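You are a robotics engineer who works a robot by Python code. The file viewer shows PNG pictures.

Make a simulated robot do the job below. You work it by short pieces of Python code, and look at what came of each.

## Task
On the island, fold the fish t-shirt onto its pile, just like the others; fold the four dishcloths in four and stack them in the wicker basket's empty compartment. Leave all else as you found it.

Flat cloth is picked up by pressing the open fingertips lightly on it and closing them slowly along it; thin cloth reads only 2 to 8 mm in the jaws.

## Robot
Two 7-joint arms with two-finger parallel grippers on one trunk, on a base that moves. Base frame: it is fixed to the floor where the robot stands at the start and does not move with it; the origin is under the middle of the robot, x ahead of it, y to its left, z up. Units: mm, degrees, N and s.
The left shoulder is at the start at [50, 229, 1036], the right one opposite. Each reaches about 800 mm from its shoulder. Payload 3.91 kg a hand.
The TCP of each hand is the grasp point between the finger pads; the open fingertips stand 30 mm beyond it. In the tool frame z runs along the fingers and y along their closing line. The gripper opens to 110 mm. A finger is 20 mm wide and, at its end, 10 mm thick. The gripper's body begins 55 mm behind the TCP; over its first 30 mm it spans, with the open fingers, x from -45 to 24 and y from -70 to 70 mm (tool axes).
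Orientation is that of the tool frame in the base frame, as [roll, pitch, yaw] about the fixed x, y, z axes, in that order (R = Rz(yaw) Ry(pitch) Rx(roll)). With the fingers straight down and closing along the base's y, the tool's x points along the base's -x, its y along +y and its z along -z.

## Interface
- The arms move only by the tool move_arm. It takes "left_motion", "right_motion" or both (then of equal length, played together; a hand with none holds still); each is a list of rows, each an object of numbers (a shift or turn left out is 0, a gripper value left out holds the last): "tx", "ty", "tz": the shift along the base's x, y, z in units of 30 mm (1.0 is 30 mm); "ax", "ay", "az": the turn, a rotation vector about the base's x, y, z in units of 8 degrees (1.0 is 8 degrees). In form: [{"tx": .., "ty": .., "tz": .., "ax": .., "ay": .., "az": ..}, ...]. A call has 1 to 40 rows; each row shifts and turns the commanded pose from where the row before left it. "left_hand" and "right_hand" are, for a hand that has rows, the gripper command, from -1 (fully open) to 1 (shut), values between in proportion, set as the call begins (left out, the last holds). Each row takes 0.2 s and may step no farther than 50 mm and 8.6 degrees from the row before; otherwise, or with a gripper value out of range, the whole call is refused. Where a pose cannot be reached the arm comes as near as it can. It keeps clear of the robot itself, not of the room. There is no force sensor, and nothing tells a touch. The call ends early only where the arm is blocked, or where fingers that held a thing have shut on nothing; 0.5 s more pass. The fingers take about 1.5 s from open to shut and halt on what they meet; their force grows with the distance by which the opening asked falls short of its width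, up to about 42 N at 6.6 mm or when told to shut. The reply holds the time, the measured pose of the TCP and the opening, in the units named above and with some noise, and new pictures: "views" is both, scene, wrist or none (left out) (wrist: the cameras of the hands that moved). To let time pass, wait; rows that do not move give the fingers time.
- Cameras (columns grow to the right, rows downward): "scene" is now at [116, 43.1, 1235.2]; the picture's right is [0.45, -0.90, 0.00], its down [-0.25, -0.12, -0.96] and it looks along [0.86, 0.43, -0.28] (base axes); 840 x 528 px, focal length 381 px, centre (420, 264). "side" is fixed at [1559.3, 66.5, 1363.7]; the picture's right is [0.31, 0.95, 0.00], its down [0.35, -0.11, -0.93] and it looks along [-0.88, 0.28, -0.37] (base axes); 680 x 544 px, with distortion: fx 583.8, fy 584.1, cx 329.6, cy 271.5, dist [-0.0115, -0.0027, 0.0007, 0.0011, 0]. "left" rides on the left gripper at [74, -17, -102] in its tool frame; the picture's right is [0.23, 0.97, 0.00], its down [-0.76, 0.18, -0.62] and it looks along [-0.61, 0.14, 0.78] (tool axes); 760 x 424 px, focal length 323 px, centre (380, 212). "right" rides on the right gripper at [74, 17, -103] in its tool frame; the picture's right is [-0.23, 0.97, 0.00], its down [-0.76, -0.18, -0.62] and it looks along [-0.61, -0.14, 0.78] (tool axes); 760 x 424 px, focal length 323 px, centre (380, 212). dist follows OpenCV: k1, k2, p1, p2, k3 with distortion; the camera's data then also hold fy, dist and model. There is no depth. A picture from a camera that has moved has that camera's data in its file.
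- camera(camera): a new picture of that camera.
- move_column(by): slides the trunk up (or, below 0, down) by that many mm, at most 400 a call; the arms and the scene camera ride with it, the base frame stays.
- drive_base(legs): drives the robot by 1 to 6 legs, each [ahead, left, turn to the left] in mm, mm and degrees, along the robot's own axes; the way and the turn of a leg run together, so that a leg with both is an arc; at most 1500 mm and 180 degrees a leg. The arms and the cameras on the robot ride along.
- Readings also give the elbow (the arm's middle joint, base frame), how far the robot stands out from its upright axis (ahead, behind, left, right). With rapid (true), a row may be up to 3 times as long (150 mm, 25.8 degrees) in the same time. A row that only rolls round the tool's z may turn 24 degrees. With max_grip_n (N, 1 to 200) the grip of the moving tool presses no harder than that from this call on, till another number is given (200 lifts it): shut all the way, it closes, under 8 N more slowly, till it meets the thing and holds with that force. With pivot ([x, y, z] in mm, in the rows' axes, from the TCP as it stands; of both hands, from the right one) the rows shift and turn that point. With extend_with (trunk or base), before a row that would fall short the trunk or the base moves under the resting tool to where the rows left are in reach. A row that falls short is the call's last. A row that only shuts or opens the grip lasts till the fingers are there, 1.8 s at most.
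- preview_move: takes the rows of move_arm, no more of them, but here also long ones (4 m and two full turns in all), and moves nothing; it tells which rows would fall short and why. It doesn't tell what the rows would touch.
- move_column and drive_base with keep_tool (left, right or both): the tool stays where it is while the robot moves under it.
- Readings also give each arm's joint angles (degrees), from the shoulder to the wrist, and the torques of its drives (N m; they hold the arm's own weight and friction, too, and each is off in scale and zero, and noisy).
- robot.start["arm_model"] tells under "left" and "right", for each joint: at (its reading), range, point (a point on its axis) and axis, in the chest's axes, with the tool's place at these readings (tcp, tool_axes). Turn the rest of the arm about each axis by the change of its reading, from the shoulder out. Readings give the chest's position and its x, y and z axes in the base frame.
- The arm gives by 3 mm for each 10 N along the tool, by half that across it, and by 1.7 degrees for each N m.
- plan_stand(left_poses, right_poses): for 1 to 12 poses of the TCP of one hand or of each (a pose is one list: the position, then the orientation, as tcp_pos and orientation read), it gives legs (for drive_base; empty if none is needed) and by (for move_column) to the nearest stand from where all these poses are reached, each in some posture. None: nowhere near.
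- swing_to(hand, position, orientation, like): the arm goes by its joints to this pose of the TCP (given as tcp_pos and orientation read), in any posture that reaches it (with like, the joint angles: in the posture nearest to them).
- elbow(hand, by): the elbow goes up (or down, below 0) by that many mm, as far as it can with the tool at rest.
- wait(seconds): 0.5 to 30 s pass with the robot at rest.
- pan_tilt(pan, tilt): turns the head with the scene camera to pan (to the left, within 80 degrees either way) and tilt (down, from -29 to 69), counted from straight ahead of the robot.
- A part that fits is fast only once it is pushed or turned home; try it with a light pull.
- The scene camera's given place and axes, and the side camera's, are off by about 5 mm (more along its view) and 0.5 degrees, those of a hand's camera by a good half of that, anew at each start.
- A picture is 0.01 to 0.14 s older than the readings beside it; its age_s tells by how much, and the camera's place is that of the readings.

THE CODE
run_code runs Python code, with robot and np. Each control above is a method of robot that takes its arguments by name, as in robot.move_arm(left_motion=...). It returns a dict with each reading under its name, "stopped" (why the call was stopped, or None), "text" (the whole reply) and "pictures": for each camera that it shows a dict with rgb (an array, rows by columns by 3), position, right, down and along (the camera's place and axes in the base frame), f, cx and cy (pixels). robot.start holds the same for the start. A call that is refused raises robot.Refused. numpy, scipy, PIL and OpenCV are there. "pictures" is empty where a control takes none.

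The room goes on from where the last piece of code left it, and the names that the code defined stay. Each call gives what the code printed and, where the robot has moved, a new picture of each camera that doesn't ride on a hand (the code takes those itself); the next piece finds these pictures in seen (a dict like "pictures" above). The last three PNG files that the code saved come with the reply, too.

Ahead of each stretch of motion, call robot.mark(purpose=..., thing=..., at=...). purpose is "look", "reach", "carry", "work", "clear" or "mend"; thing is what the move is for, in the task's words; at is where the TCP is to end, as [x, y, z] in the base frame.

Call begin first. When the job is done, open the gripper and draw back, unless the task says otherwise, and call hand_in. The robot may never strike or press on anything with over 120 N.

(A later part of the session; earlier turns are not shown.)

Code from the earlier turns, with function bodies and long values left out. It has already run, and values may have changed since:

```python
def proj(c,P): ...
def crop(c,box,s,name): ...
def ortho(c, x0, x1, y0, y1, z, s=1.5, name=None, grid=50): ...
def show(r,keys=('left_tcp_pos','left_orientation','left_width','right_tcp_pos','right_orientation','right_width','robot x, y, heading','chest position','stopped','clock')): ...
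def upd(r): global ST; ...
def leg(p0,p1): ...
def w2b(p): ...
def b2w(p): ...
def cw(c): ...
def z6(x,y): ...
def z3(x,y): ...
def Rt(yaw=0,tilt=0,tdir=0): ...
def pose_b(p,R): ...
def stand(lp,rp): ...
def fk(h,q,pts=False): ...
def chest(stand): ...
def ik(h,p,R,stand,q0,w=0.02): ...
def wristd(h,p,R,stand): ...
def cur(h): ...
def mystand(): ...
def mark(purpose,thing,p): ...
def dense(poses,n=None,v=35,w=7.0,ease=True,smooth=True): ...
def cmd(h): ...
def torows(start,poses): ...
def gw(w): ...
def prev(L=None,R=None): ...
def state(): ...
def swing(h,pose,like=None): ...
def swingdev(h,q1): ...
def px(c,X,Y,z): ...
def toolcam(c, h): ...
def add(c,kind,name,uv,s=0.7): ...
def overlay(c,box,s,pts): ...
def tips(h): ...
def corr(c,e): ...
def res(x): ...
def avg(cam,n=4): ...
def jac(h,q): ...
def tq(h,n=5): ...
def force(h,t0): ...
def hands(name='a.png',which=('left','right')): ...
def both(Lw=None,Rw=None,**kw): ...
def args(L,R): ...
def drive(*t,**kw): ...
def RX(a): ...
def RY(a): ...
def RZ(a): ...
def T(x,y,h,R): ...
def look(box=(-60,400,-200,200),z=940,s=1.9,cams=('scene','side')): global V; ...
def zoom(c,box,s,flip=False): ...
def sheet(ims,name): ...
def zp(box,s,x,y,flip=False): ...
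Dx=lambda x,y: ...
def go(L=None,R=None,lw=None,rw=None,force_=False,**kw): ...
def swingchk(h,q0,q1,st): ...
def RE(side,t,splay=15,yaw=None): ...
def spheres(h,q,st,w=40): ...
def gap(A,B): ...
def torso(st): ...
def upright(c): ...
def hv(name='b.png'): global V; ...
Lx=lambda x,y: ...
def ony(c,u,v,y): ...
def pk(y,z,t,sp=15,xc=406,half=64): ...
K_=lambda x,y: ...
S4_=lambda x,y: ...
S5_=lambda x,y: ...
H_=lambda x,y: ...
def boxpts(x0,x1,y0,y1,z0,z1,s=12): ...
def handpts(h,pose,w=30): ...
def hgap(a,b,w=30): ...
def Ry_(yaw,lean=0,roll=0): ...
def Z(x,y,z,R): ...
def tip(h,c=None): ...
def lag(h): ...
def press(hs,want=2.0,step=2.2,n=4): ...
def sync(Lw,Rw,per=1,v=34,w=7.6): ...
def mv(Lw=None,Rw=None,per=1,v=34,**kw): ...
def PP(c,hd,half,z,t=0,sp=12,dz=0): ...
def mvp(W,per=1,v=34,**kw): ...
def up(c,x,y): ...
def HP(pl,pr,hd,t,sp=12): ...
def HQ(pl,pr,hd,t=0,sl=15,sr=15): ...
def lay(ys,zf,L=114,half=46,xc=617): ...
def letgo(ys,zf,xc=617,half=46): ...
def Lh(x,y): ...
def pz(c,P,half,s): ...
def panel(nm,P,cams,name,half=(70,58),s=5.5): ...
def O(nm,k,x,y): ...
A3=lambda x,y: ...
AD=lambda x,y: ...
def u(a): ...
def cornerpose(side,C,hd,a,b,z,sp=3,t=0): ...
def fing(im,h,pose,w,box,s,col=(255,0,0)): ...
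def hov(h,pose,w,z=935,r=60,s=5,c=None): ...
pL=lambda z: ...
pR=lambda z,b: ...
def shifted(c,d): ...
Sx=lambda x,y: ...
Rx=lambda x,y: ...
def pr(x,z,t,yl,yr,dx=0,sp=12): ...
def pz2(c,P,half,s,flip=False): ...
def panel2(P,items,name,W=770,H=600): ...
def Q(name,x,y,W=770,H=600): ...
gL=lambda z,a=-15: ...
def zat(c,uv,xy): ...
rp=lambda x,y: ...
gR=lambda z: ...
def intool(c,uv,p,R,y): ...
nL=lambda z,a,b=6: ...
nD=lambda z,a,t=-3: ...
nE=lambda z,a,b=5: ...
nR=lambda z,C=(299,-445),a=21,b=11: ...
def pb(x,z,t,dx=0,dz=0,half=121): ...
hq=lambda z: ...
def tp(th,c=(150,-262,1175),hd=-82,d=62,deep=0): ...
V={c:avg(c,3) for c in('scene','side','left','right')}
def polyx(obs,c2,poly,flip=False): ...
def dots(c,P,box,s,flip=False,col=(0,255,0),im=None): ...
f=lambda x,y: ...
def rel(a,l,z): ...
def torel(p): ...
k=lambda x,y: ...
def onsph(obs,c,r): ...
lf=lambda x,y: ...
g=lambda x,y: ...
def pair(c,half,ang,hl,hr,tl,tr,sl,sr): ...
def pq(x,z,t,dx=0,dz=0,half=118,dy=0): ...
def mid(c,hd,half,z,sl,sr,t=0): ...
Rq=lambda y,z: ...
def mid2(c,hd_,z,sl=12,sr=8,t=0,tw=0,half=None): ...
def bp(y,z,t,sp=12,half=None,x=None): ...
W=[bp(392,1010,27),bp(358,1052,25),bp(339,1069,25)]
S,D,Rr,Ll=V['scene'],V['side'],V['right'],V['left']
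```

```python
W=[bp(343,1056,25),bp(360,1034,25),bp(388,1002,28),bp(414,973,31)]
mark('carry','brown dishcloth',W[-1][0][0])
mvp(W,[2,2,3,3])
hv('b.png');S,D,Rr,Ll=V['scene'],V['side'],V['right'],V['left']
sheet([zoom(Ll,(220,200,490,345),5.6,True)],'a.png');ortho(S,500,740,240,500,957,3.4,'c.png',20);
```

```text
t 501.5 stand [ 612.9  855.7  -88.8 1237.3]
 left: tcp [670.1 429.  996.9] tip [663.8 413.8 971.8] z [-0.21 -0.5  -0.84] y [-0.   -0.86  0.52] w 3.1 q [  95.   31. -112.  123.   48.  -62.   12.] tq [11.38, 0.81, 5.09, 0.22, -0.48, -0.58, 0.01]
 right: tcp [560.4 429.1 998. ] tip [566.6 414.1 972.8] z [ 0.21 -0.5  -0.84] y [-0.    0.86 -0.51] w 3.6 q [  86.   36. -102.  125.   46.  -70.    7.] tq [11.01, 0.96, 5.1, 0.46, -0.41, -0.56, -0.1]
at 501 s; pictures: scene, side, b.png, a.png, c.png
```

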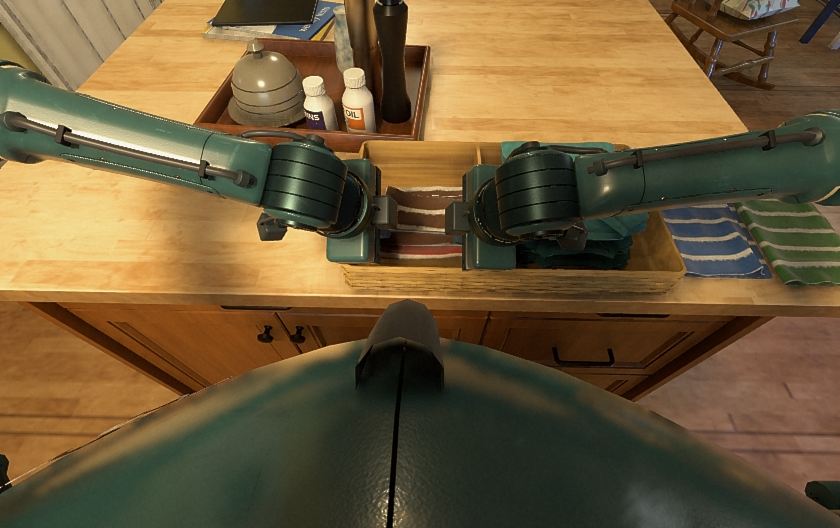

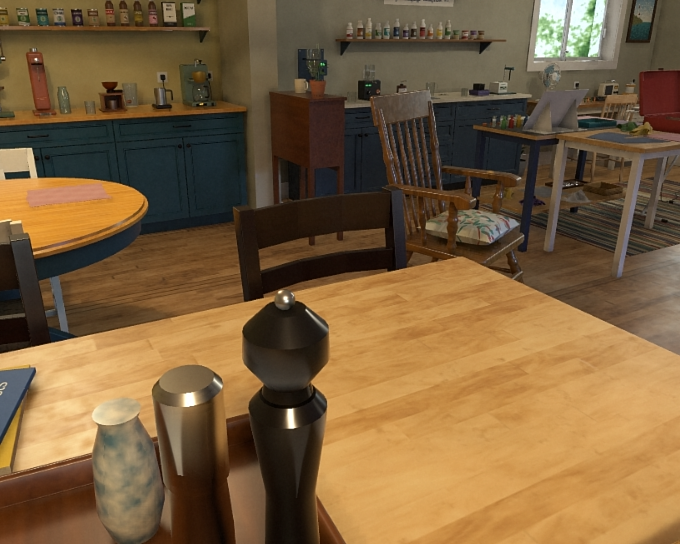

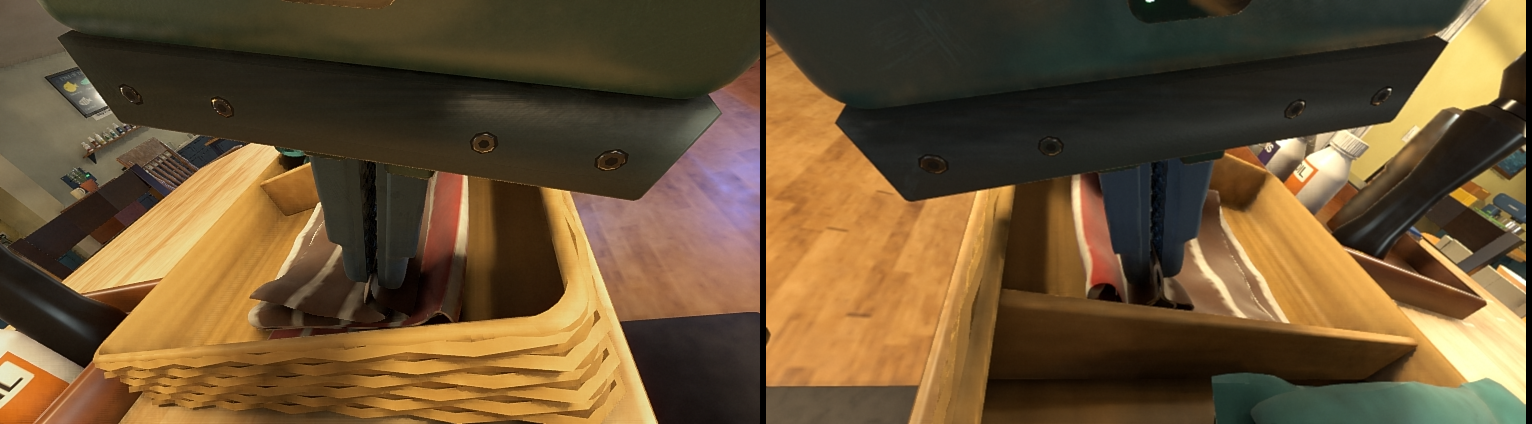

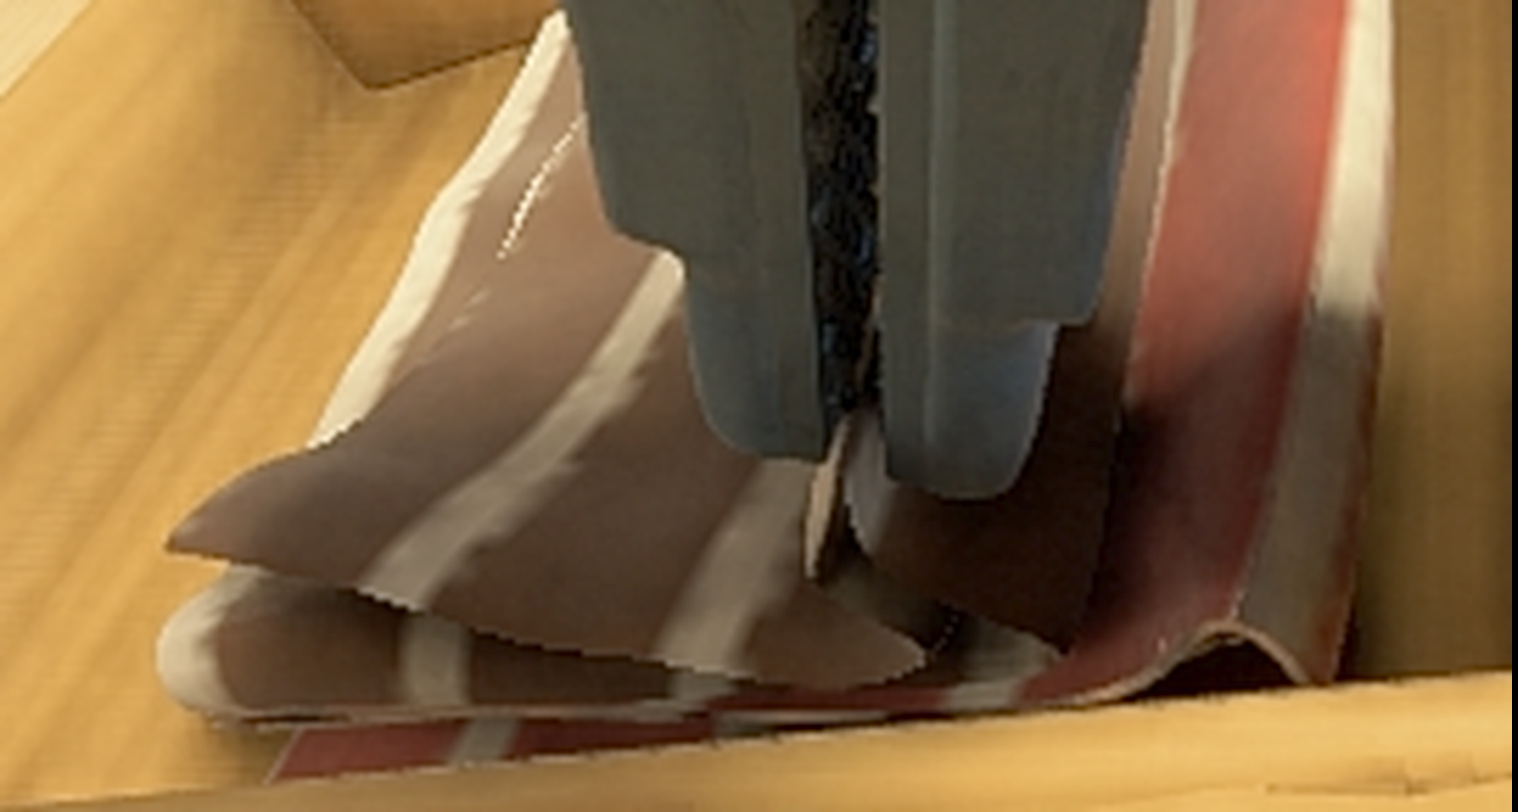

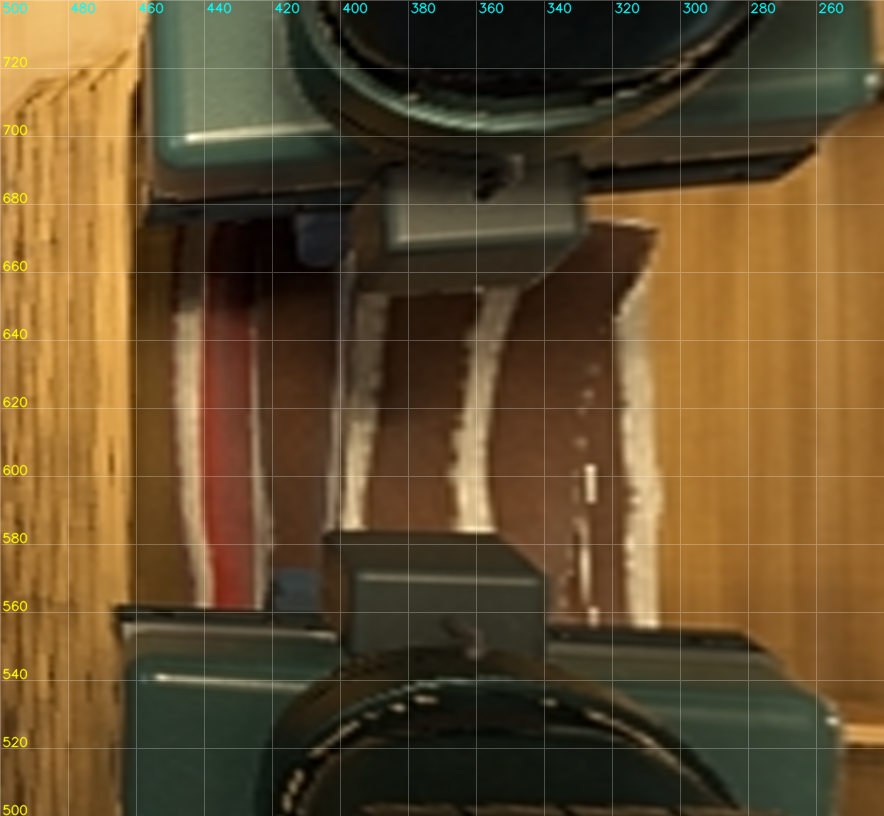

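```python
mark('carry','brown dishcloth',bp(432,972,32)[0][0])
mvp([bp(432,972,32)],[2],quiet=True)
W=[bp(433,973,32),bp(446,977,29),bp(450,1008,20,half=52),bp(440,1075,10,half=80),bp(420,1120,5,half=110)]
mark('clear','brown dishcloth',W[-1][0][0])
mvp(W,[2,2,2,3,3],lw=20,rw=20)
hv('b.png');S,D,Rr,Ll=V['scene'],V['side'],V['right'],V['left']
ortho(S,500,740,240,500,960,3.4,'c.png',20);sheet([zoom(Ll,(240,240,520,424),2.8,True),zoom(Rr,(240,240,520,424),2.8,True)],'a.png')
```

```text
t 506.0 stand [ 612.8  855.8  -88.8 1237.1]
 left: tcp [ 731.2  423.2 1148.7] tip [ 724.9  420.6 1119.5] z [-0.21 -0.09 -0.97] y [-0.   -1.    0.09] w 20.2 q [110.  41. -96. 108. 107. -79. -25.] tq [11.1, -0.67, 6.24, -0.97, -0.04, 0.26, 0.03]
 right: tcp [ 499.2  423.2 1148.2] tip [ 505.4  420.7 1119. ] z [ 0.21 -0.08 -0.97] y [-0.    1.   -0.09] w 20.6 q [100.  44. -85. 110. 101. -86. -21.] tq [11.39, 0.15, 5.79, -1.2, -0.18, 0.24, -0.04]
at 506 s; pictures: scene, side, b.png, c.png, a.png
```

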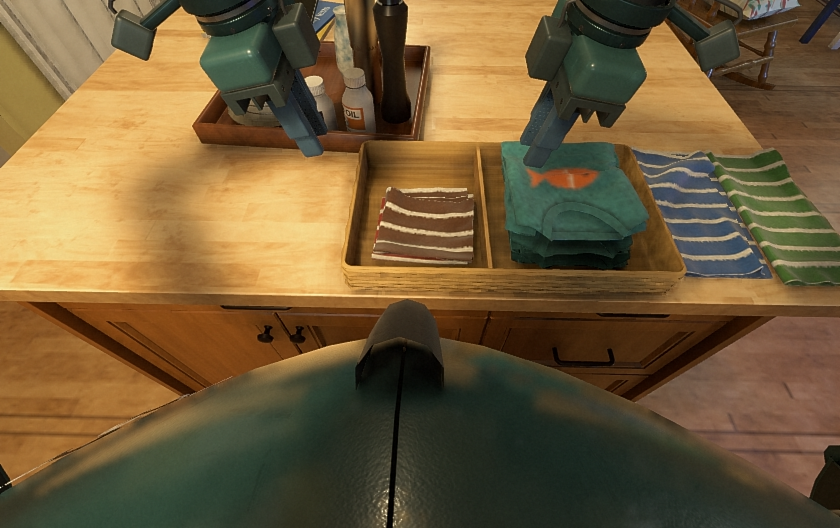

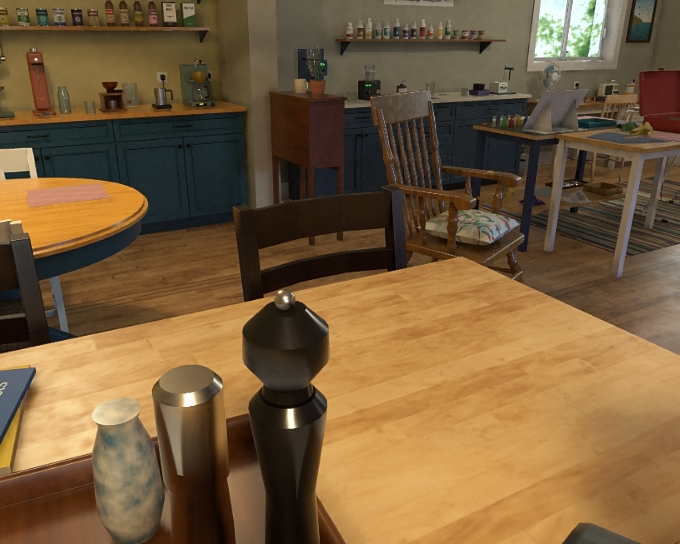

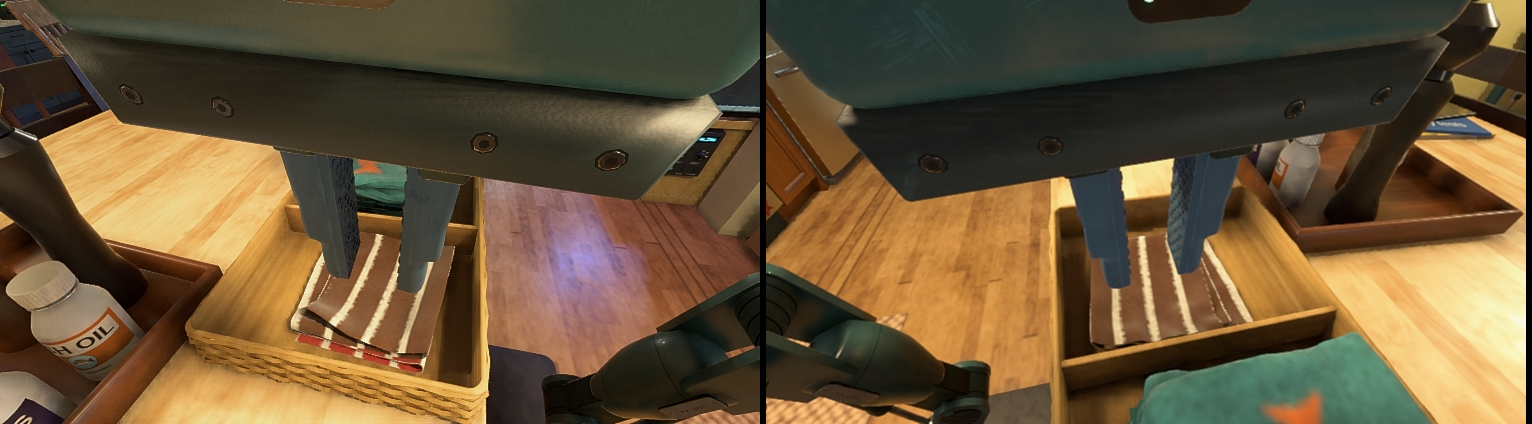

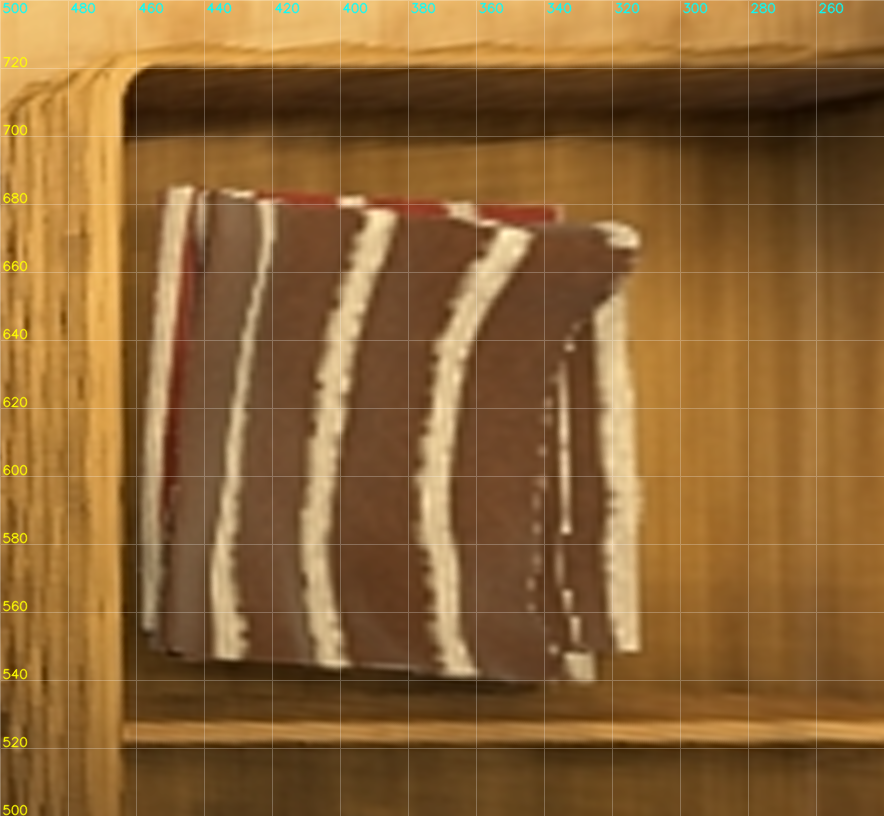

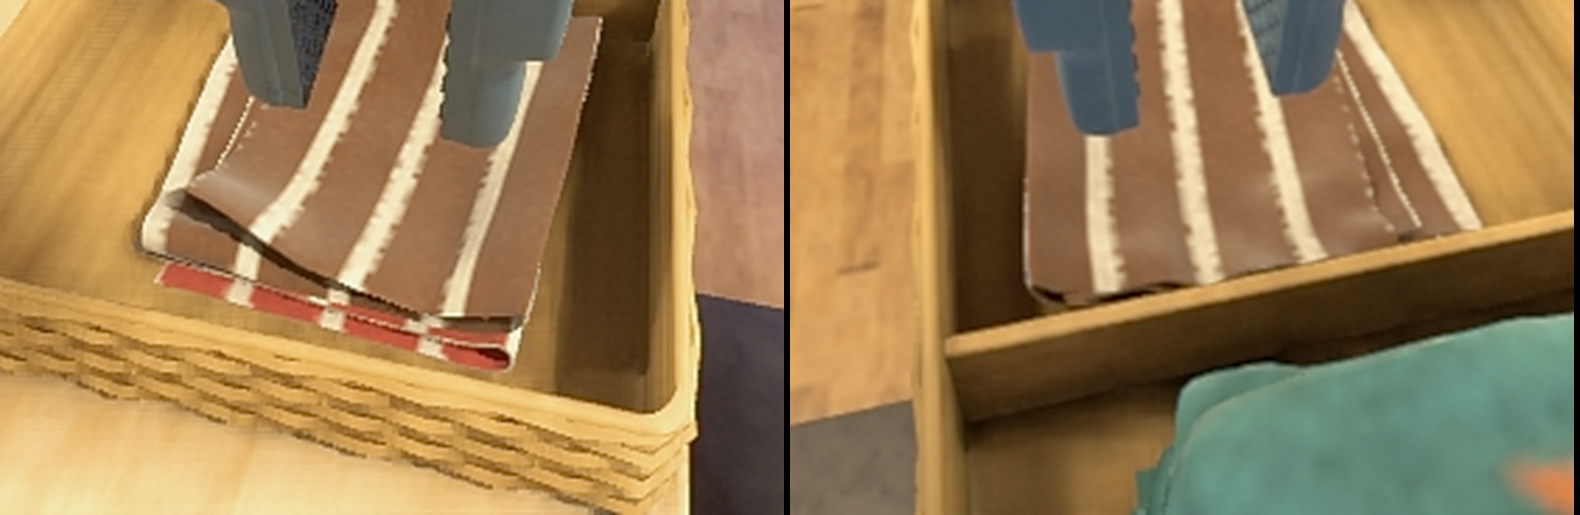

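```python
mark('reach','blue dishcloth',(296,395,1149))
drive((180,826,-90))
hv('b.png');S,D,Rr,Ll=V['scene'],V['side'],V['right'],V['left'];state()
ortho(S,-40,310,150,500,938,3,'a.png',25);
```

```text
stand (np.float64(178.7), np.float64(822.7), -89.6, np.float64(1237.1)) None None
 left: tcp [ 290.9  388.1 1149. ] tip [ 284.5  385.6 1119.8] z [-0.21 -0.08 -0.97] y [-0.02 -1.    0.09] w 20.2 q [110.  41. -96. 108. 107. -79. -25.] tq [11.43, -0.73, 6.25, -1.3, 0.01, 0.21, 0.03]
 right: tcp [  59.   391.8 1148.3] tip [  65.2  389.1 1119.1] z [ 0.21 -0.09 -0.97] y [ 0.01  1.   -0.09] w 20.6 q [100.  44. -85. 110. 101. -86. -22.] tq [11.73, -0.54, 5.9, -1.37, -0.14, 0.14, 0.0]
at 510 s; pictures: scene, side, b.png, a.png
```

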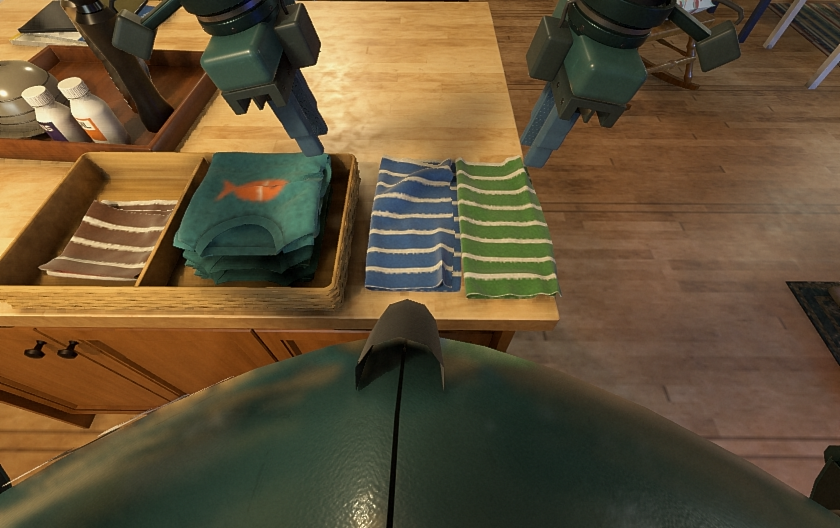

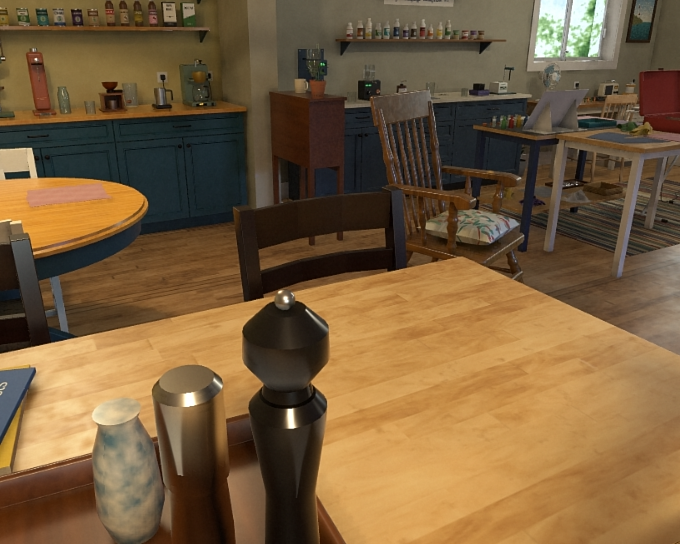

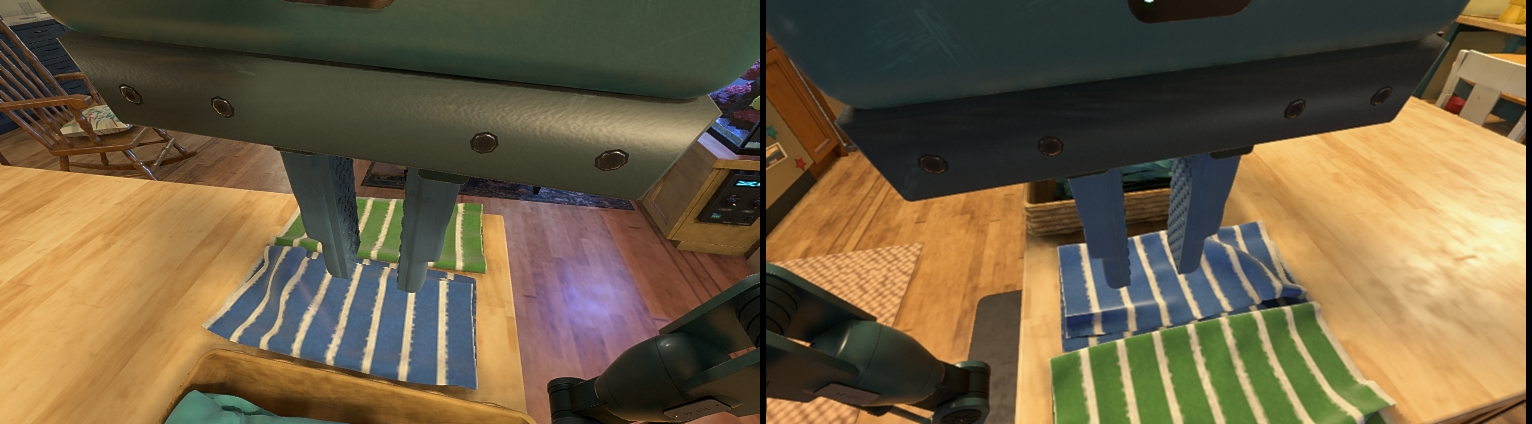

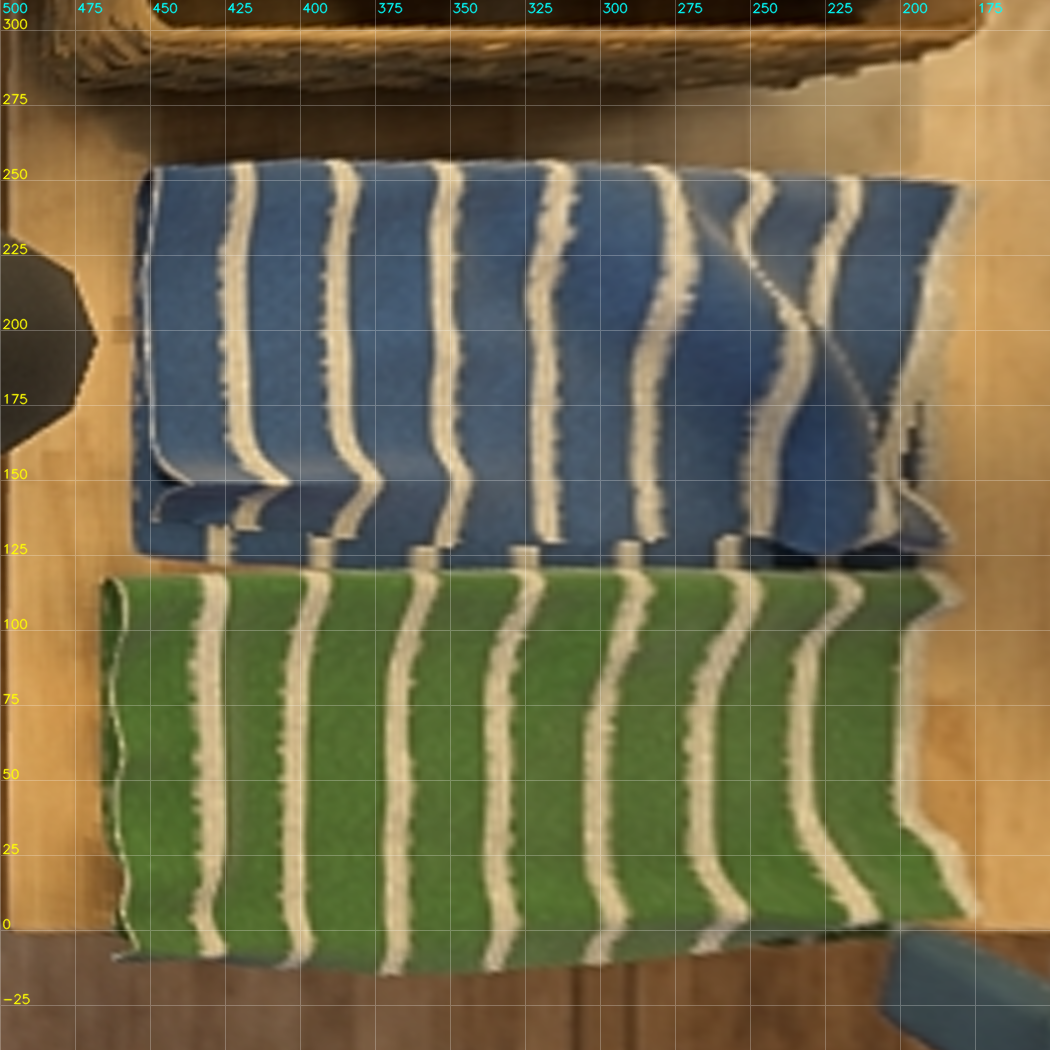

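```python
hd=-90
A=HQ((238,314,975),(146,317,975),hd,0.4,12,8);print(hgap(*A,38))
W=[HQ((255,335,1045),(115,338,1045),hd,2,12,10),A]
mark('reach','blue dishcloth',A[0][0])
mvp(W,[3,4],lw=38,rw=38)
hv('b.png');S,D,Rr,Ll=V['scene'],V['side'],V['right'],V['left']
A=HQ((238,314,936),(146,317,936),hd,0.4,12,8)
sheet([hov('left',A[0],38,938,70,5),hov('right',A[1],38,937,70,5)],'a.png')
```

```text
33
t 512.4 stand [ 179.   822.6  -89.6 1237.2]
 left: tcp [ 244.3  314.4 1004.5] tip [238.  314.3 975.2] z [-0.21 -0.   -0.98] y [-0. -1.  0.] w 38.2 q [  92.   25. -102.   84.  100.  -69.  -34.] tq [14.08, 0.3, 6.4, 0.18, 0.04, 0.19, 0.0]
 right: tcp [ 141.8  317.  1004.7] tip [145.9 316.8 975. ] z [ 0.14 -0.01 -0.99] y [ 0.    1.   -0.01] w 37.6 q [ 87.  21. -94.  83.  91. -78. -28.] tq [14.14, -0.51, 6.5, -0.28, 0.05, -0.03, -0.09]
at 512 s; pictures: scene, side, b.png, a.png
```

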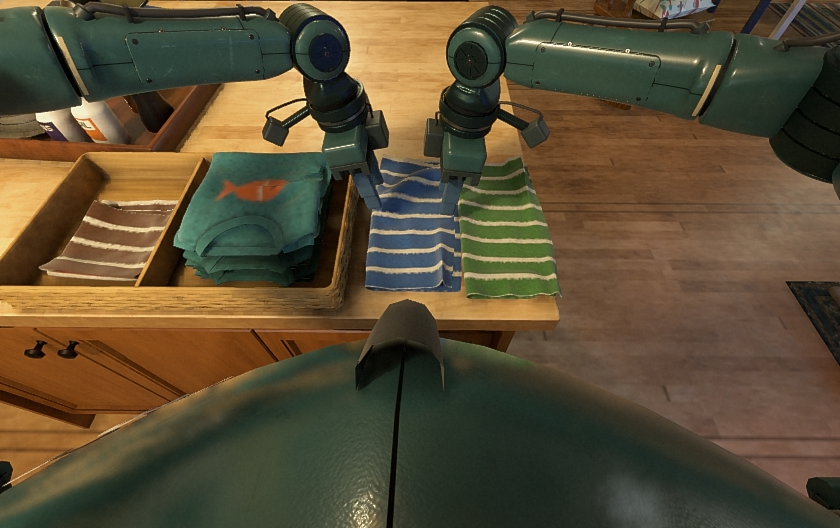

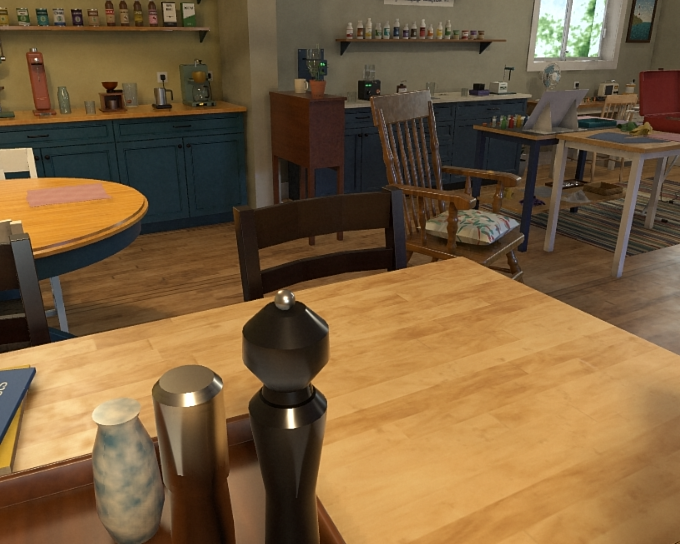

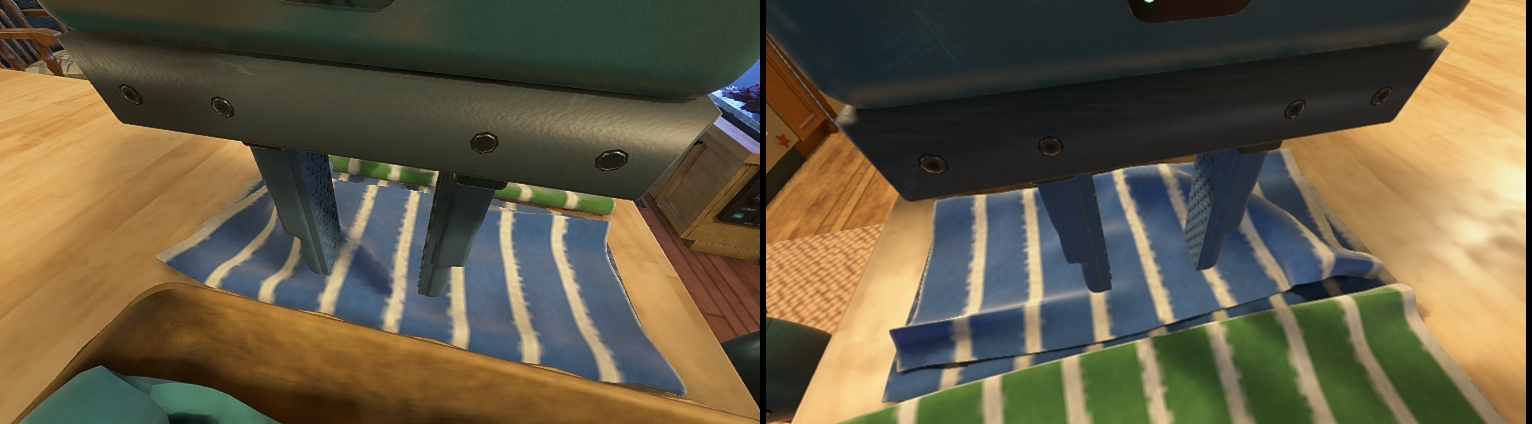

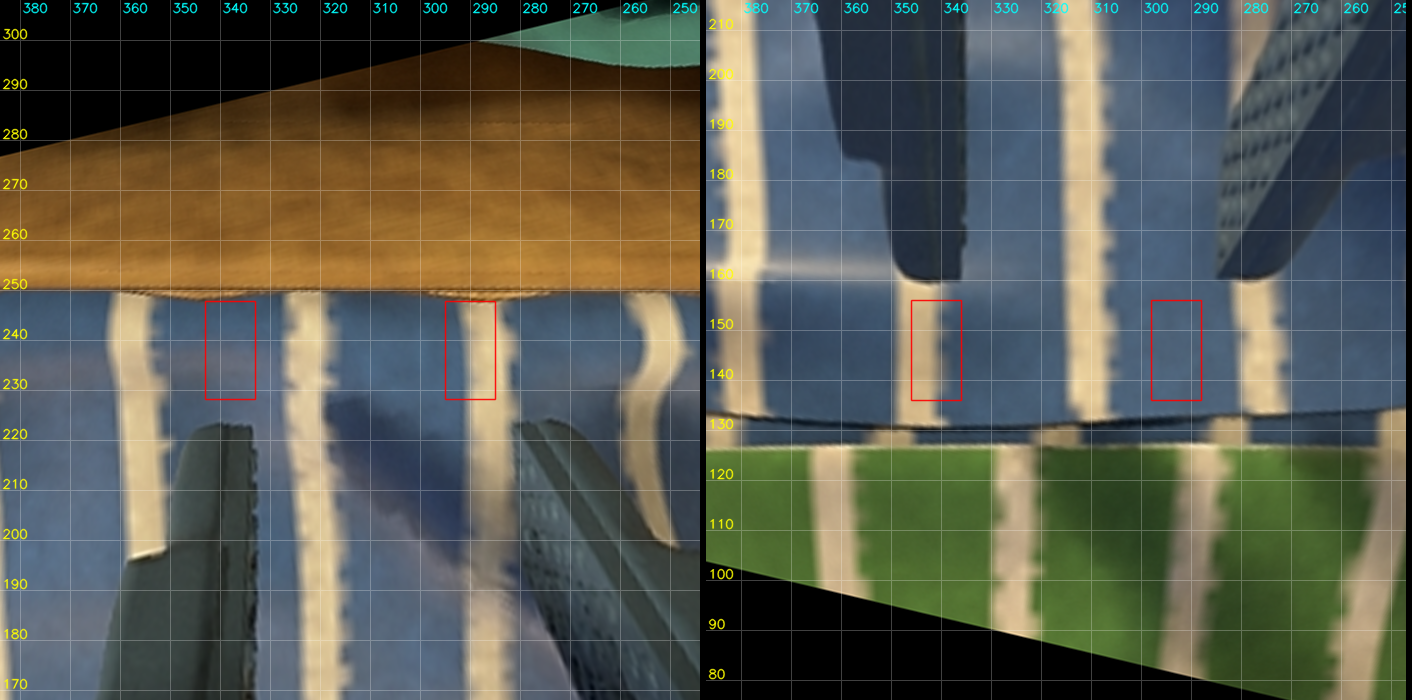

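```python
A=HQ((233,318.5,936),(147,308.5,934.5),hd,0.4,13,8);print(hgap(*A,38))
A0=HQ((233.5,318,948),(147,309.5,947),hd,0.4,13,8)
mark('reach','blue dishcloth',A[0][0])
mvp([A0,A],[2,2],quiet=True)
press(['left','right'],1.8,1.8)
hv('b.png');S,D,Rr,Ll=V['scene'],V['side'],V['right'],V['left']
sheet([zoom(Ll,(280,200,480,340),4,True),zoom(Rr,(290,200,490,340),4,True)],'a.png')
```

```text
29
press {'left': (2.3, np.float64(936.5)), 'right': (3.2, np.float64(937.7))}
at 514 s; pictures: scene, side, b.png, a.png
```

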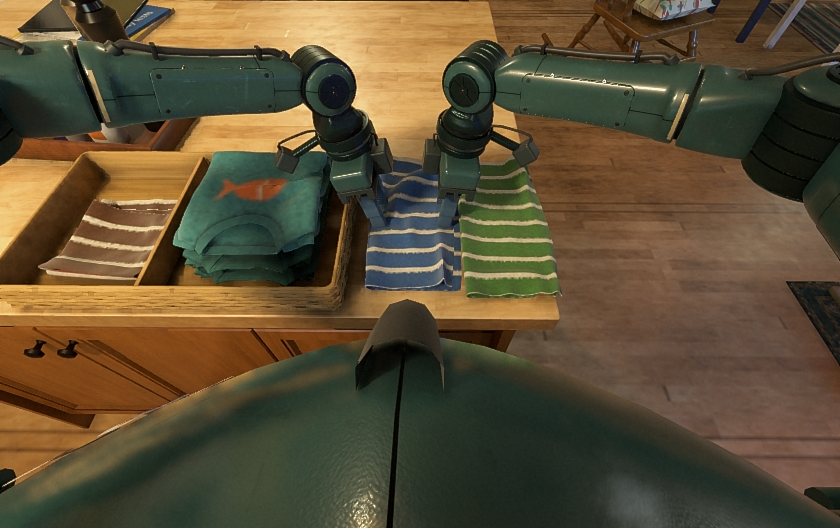

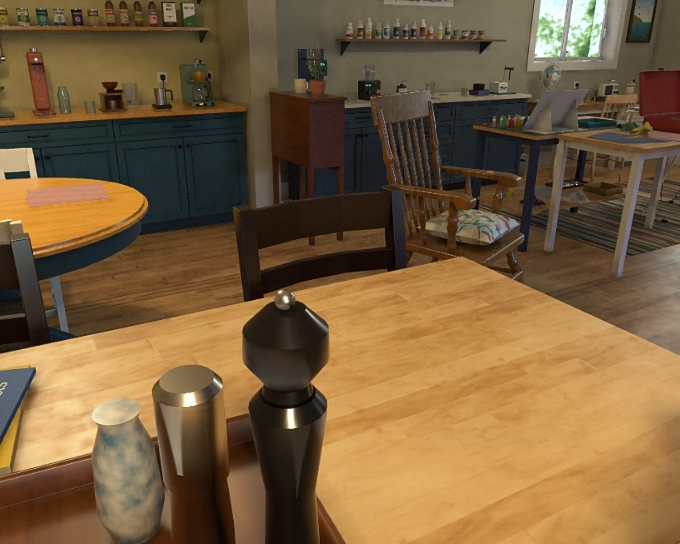

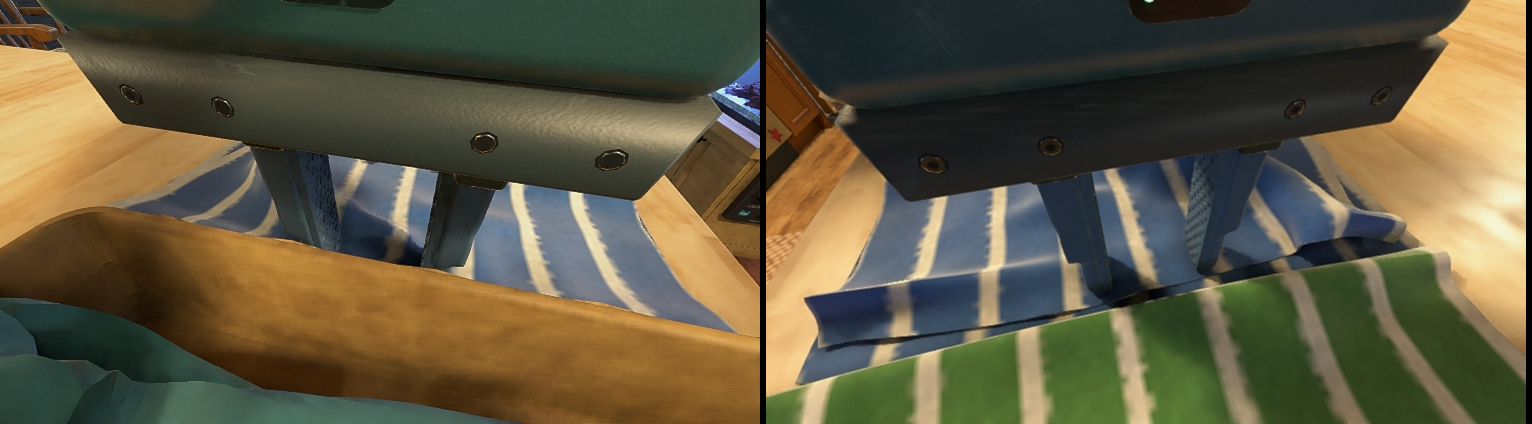

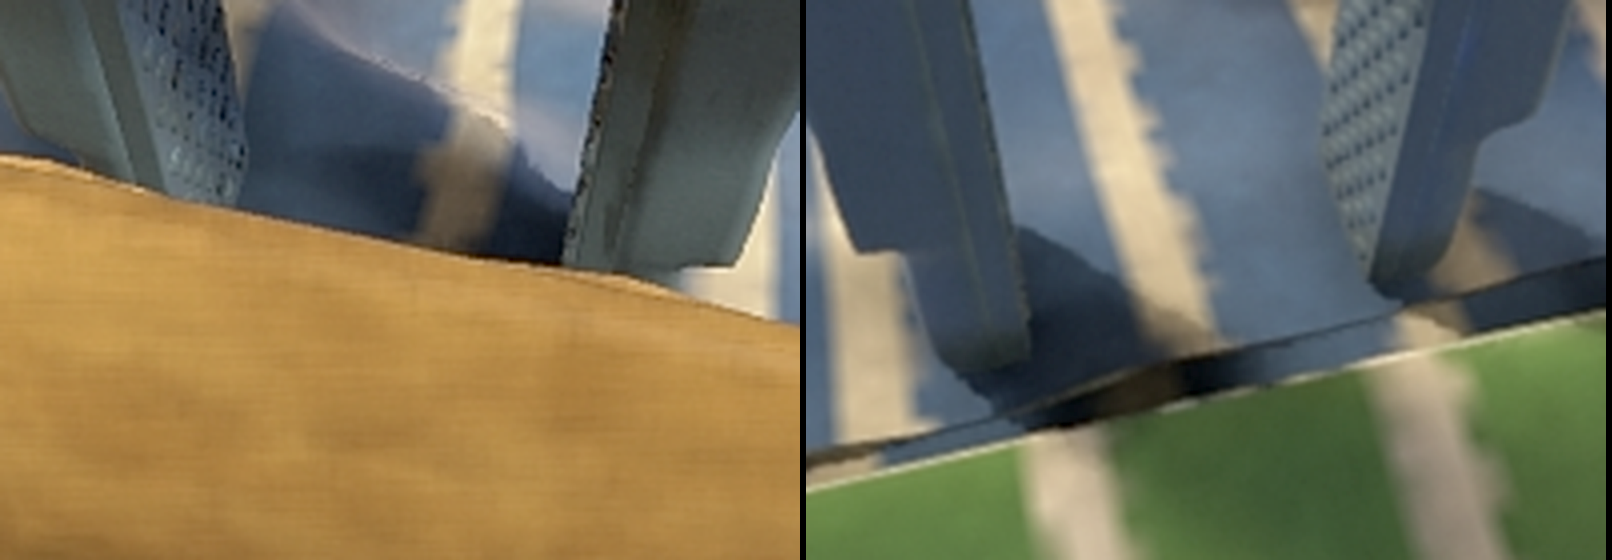

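```python
mark('work','blue dishcloth',cmd('left')[0])
go([cmd('left')],[cmd('right')],lw=0,rw=0)
hv('b.png');S,D,Rr,Ll=V['scene'],V['side'],V['right'],V['left']
sheet([zoom(Ll,(310,190,450,300),5.5,True),zoom(Rr,(320,210,460,320),5.5,True)],'a.png');sheet([zoom(S,(350,150,490,300),6)],'c.png')
```

```text
left off by [0.1 0.2 2.5]
   right off by [ 0.9 -0.6  3.5]
t 516.3 stand [ 179.3  823.3  -89.6 1235.6]
 left: tcp [239.9 318.9 965.9] tip [233.  318.7 936.7] z [-0.23 -0.01 -0.97] y [-0.   -1.    0.01] w 2.5 q [  89.   24. -105.   84.   98.  -64.  -34.] tq [11.55, 0.01, 4.27, -0.48, -0.06, -0.26, 0.01]
 right: tcp [143.7 308.1 967.7] tip [148.  307.9 938. ] z [ 0.14 -0.01 -0.99] y [-0.    1.   -0.01] w 2.3 q [ 83.  20. -95.  79.  89. -75. -31.] tq [12.26, 0.82, 3.99, -0.05, -0.09, -0.31, -0.01]
at 516 s; pictures: scene, side, b.png, a.png, c.png
```

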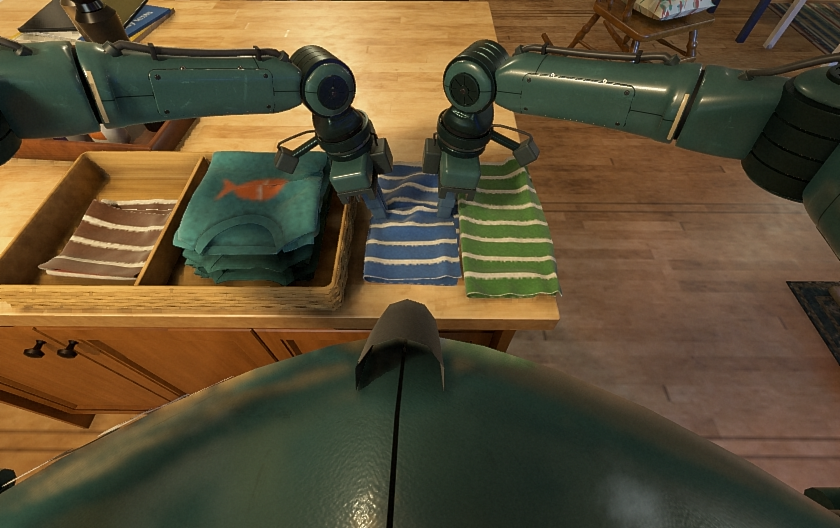

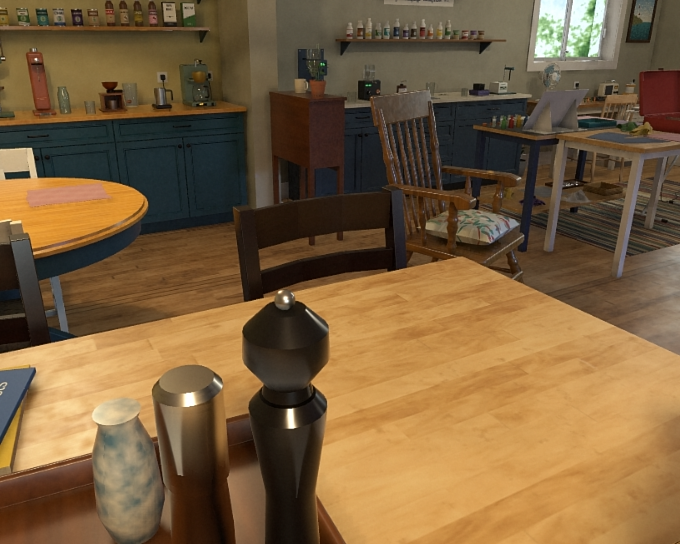

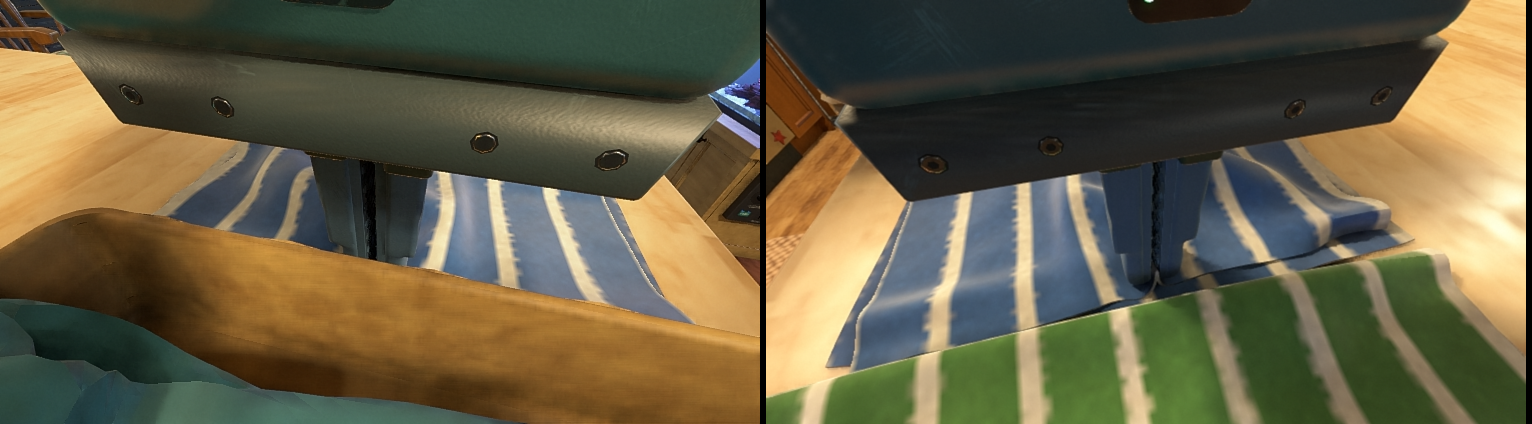

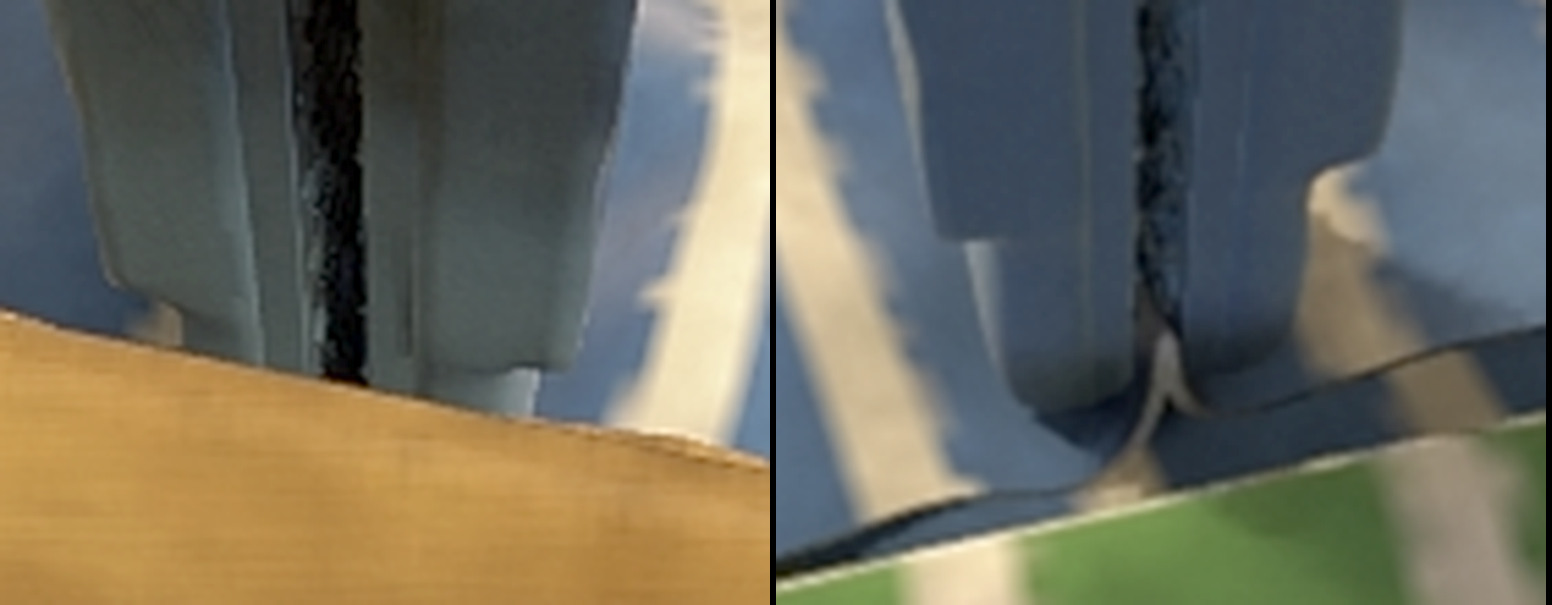

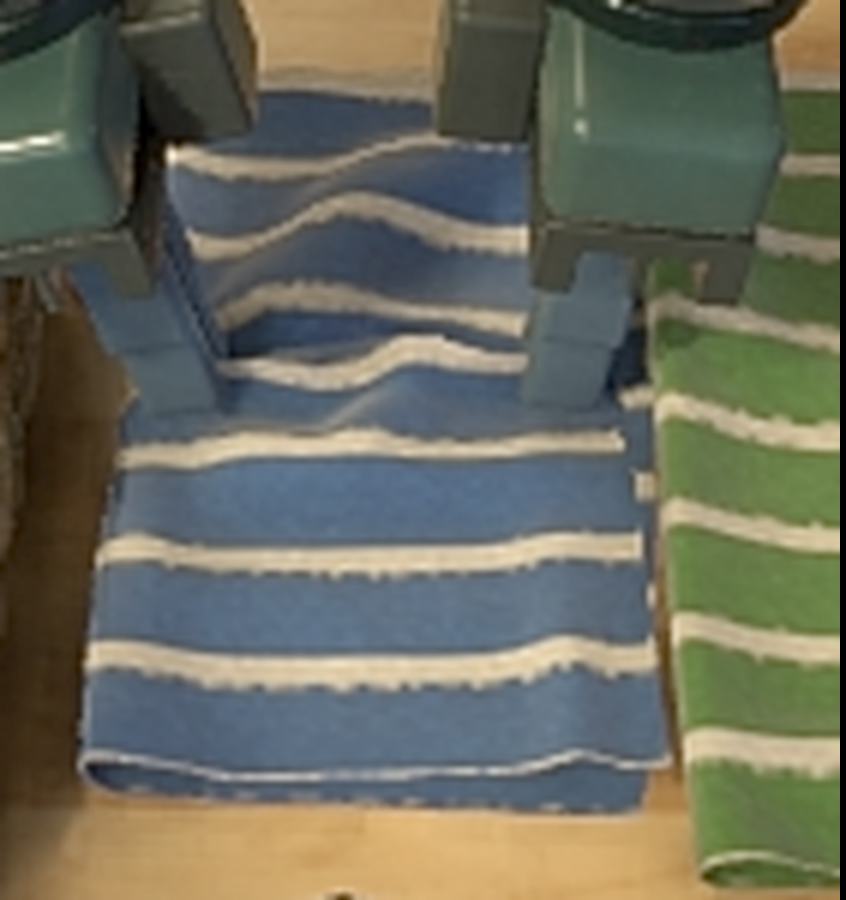

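```python
Lq=lambda x,y,z,s=13:HQ((x,y,z),(0,0,0),hd,0.4,s,8)[0]
Rq=lambda x,y,z,s=8:HQ((0,0,0),(x,y,z),hd,0.4,13,s)[1]
print(hgap(Lq(230,318.5,998),Rq(150,308.5,936),44),hgap(Lq(230,318.5,998),Rq(156,308.5,936),44))
mark('mend','blue dishcloth',Lq(230,318.5,998)[0])
go([cmd('left')],[Rq(147,308.5,936)],rw=40,quiet=True)
mv([Lq(233,318.5,942),Lq(230,318.5,998)],[Rq(146,308.5,952),Rq(146,308.5,965)],[2,4])
hv('b.png');S,D,Rr,Ll=V['scene'],V['side'],V['right'],V['left']
sheet([zoom(Rr,(250,180,550,380),5,True)],'a.png');sheet([zoom(S,(350,150,490,300),6)],'c.png')
```

```text
32 26
t 518.8 stand [ 179.4  822.4  -89.6 1237.1]
 left: tcp [ 237.5  318.5 1027.7] tip [230.8 318.3 998.4] z [-0.22 -0.01 -0.98] y [-0.   -1.    0.01] w 2.5 q [  94.   25. -100.   86.  101.  -70.  -32.] tq [13.45, 0.26, 6.48, -0.66, 0.18, 0.18, -0.05]
 right: tcp [142.2 308.9 994.1] tip [146.3 308.7 964.4] z [ 0.14 -0.01 -0.99] y [-0.    1.   -0.01] w 40.3 q [ 86.  20. -94.  80.  91. -77. -30.] tq [14.59, 0.3, 6.16, -0.06, -0.07, 0.08, -0.03]
at 519 s; pictures: scene, side, b.png, a.png, c.png
```

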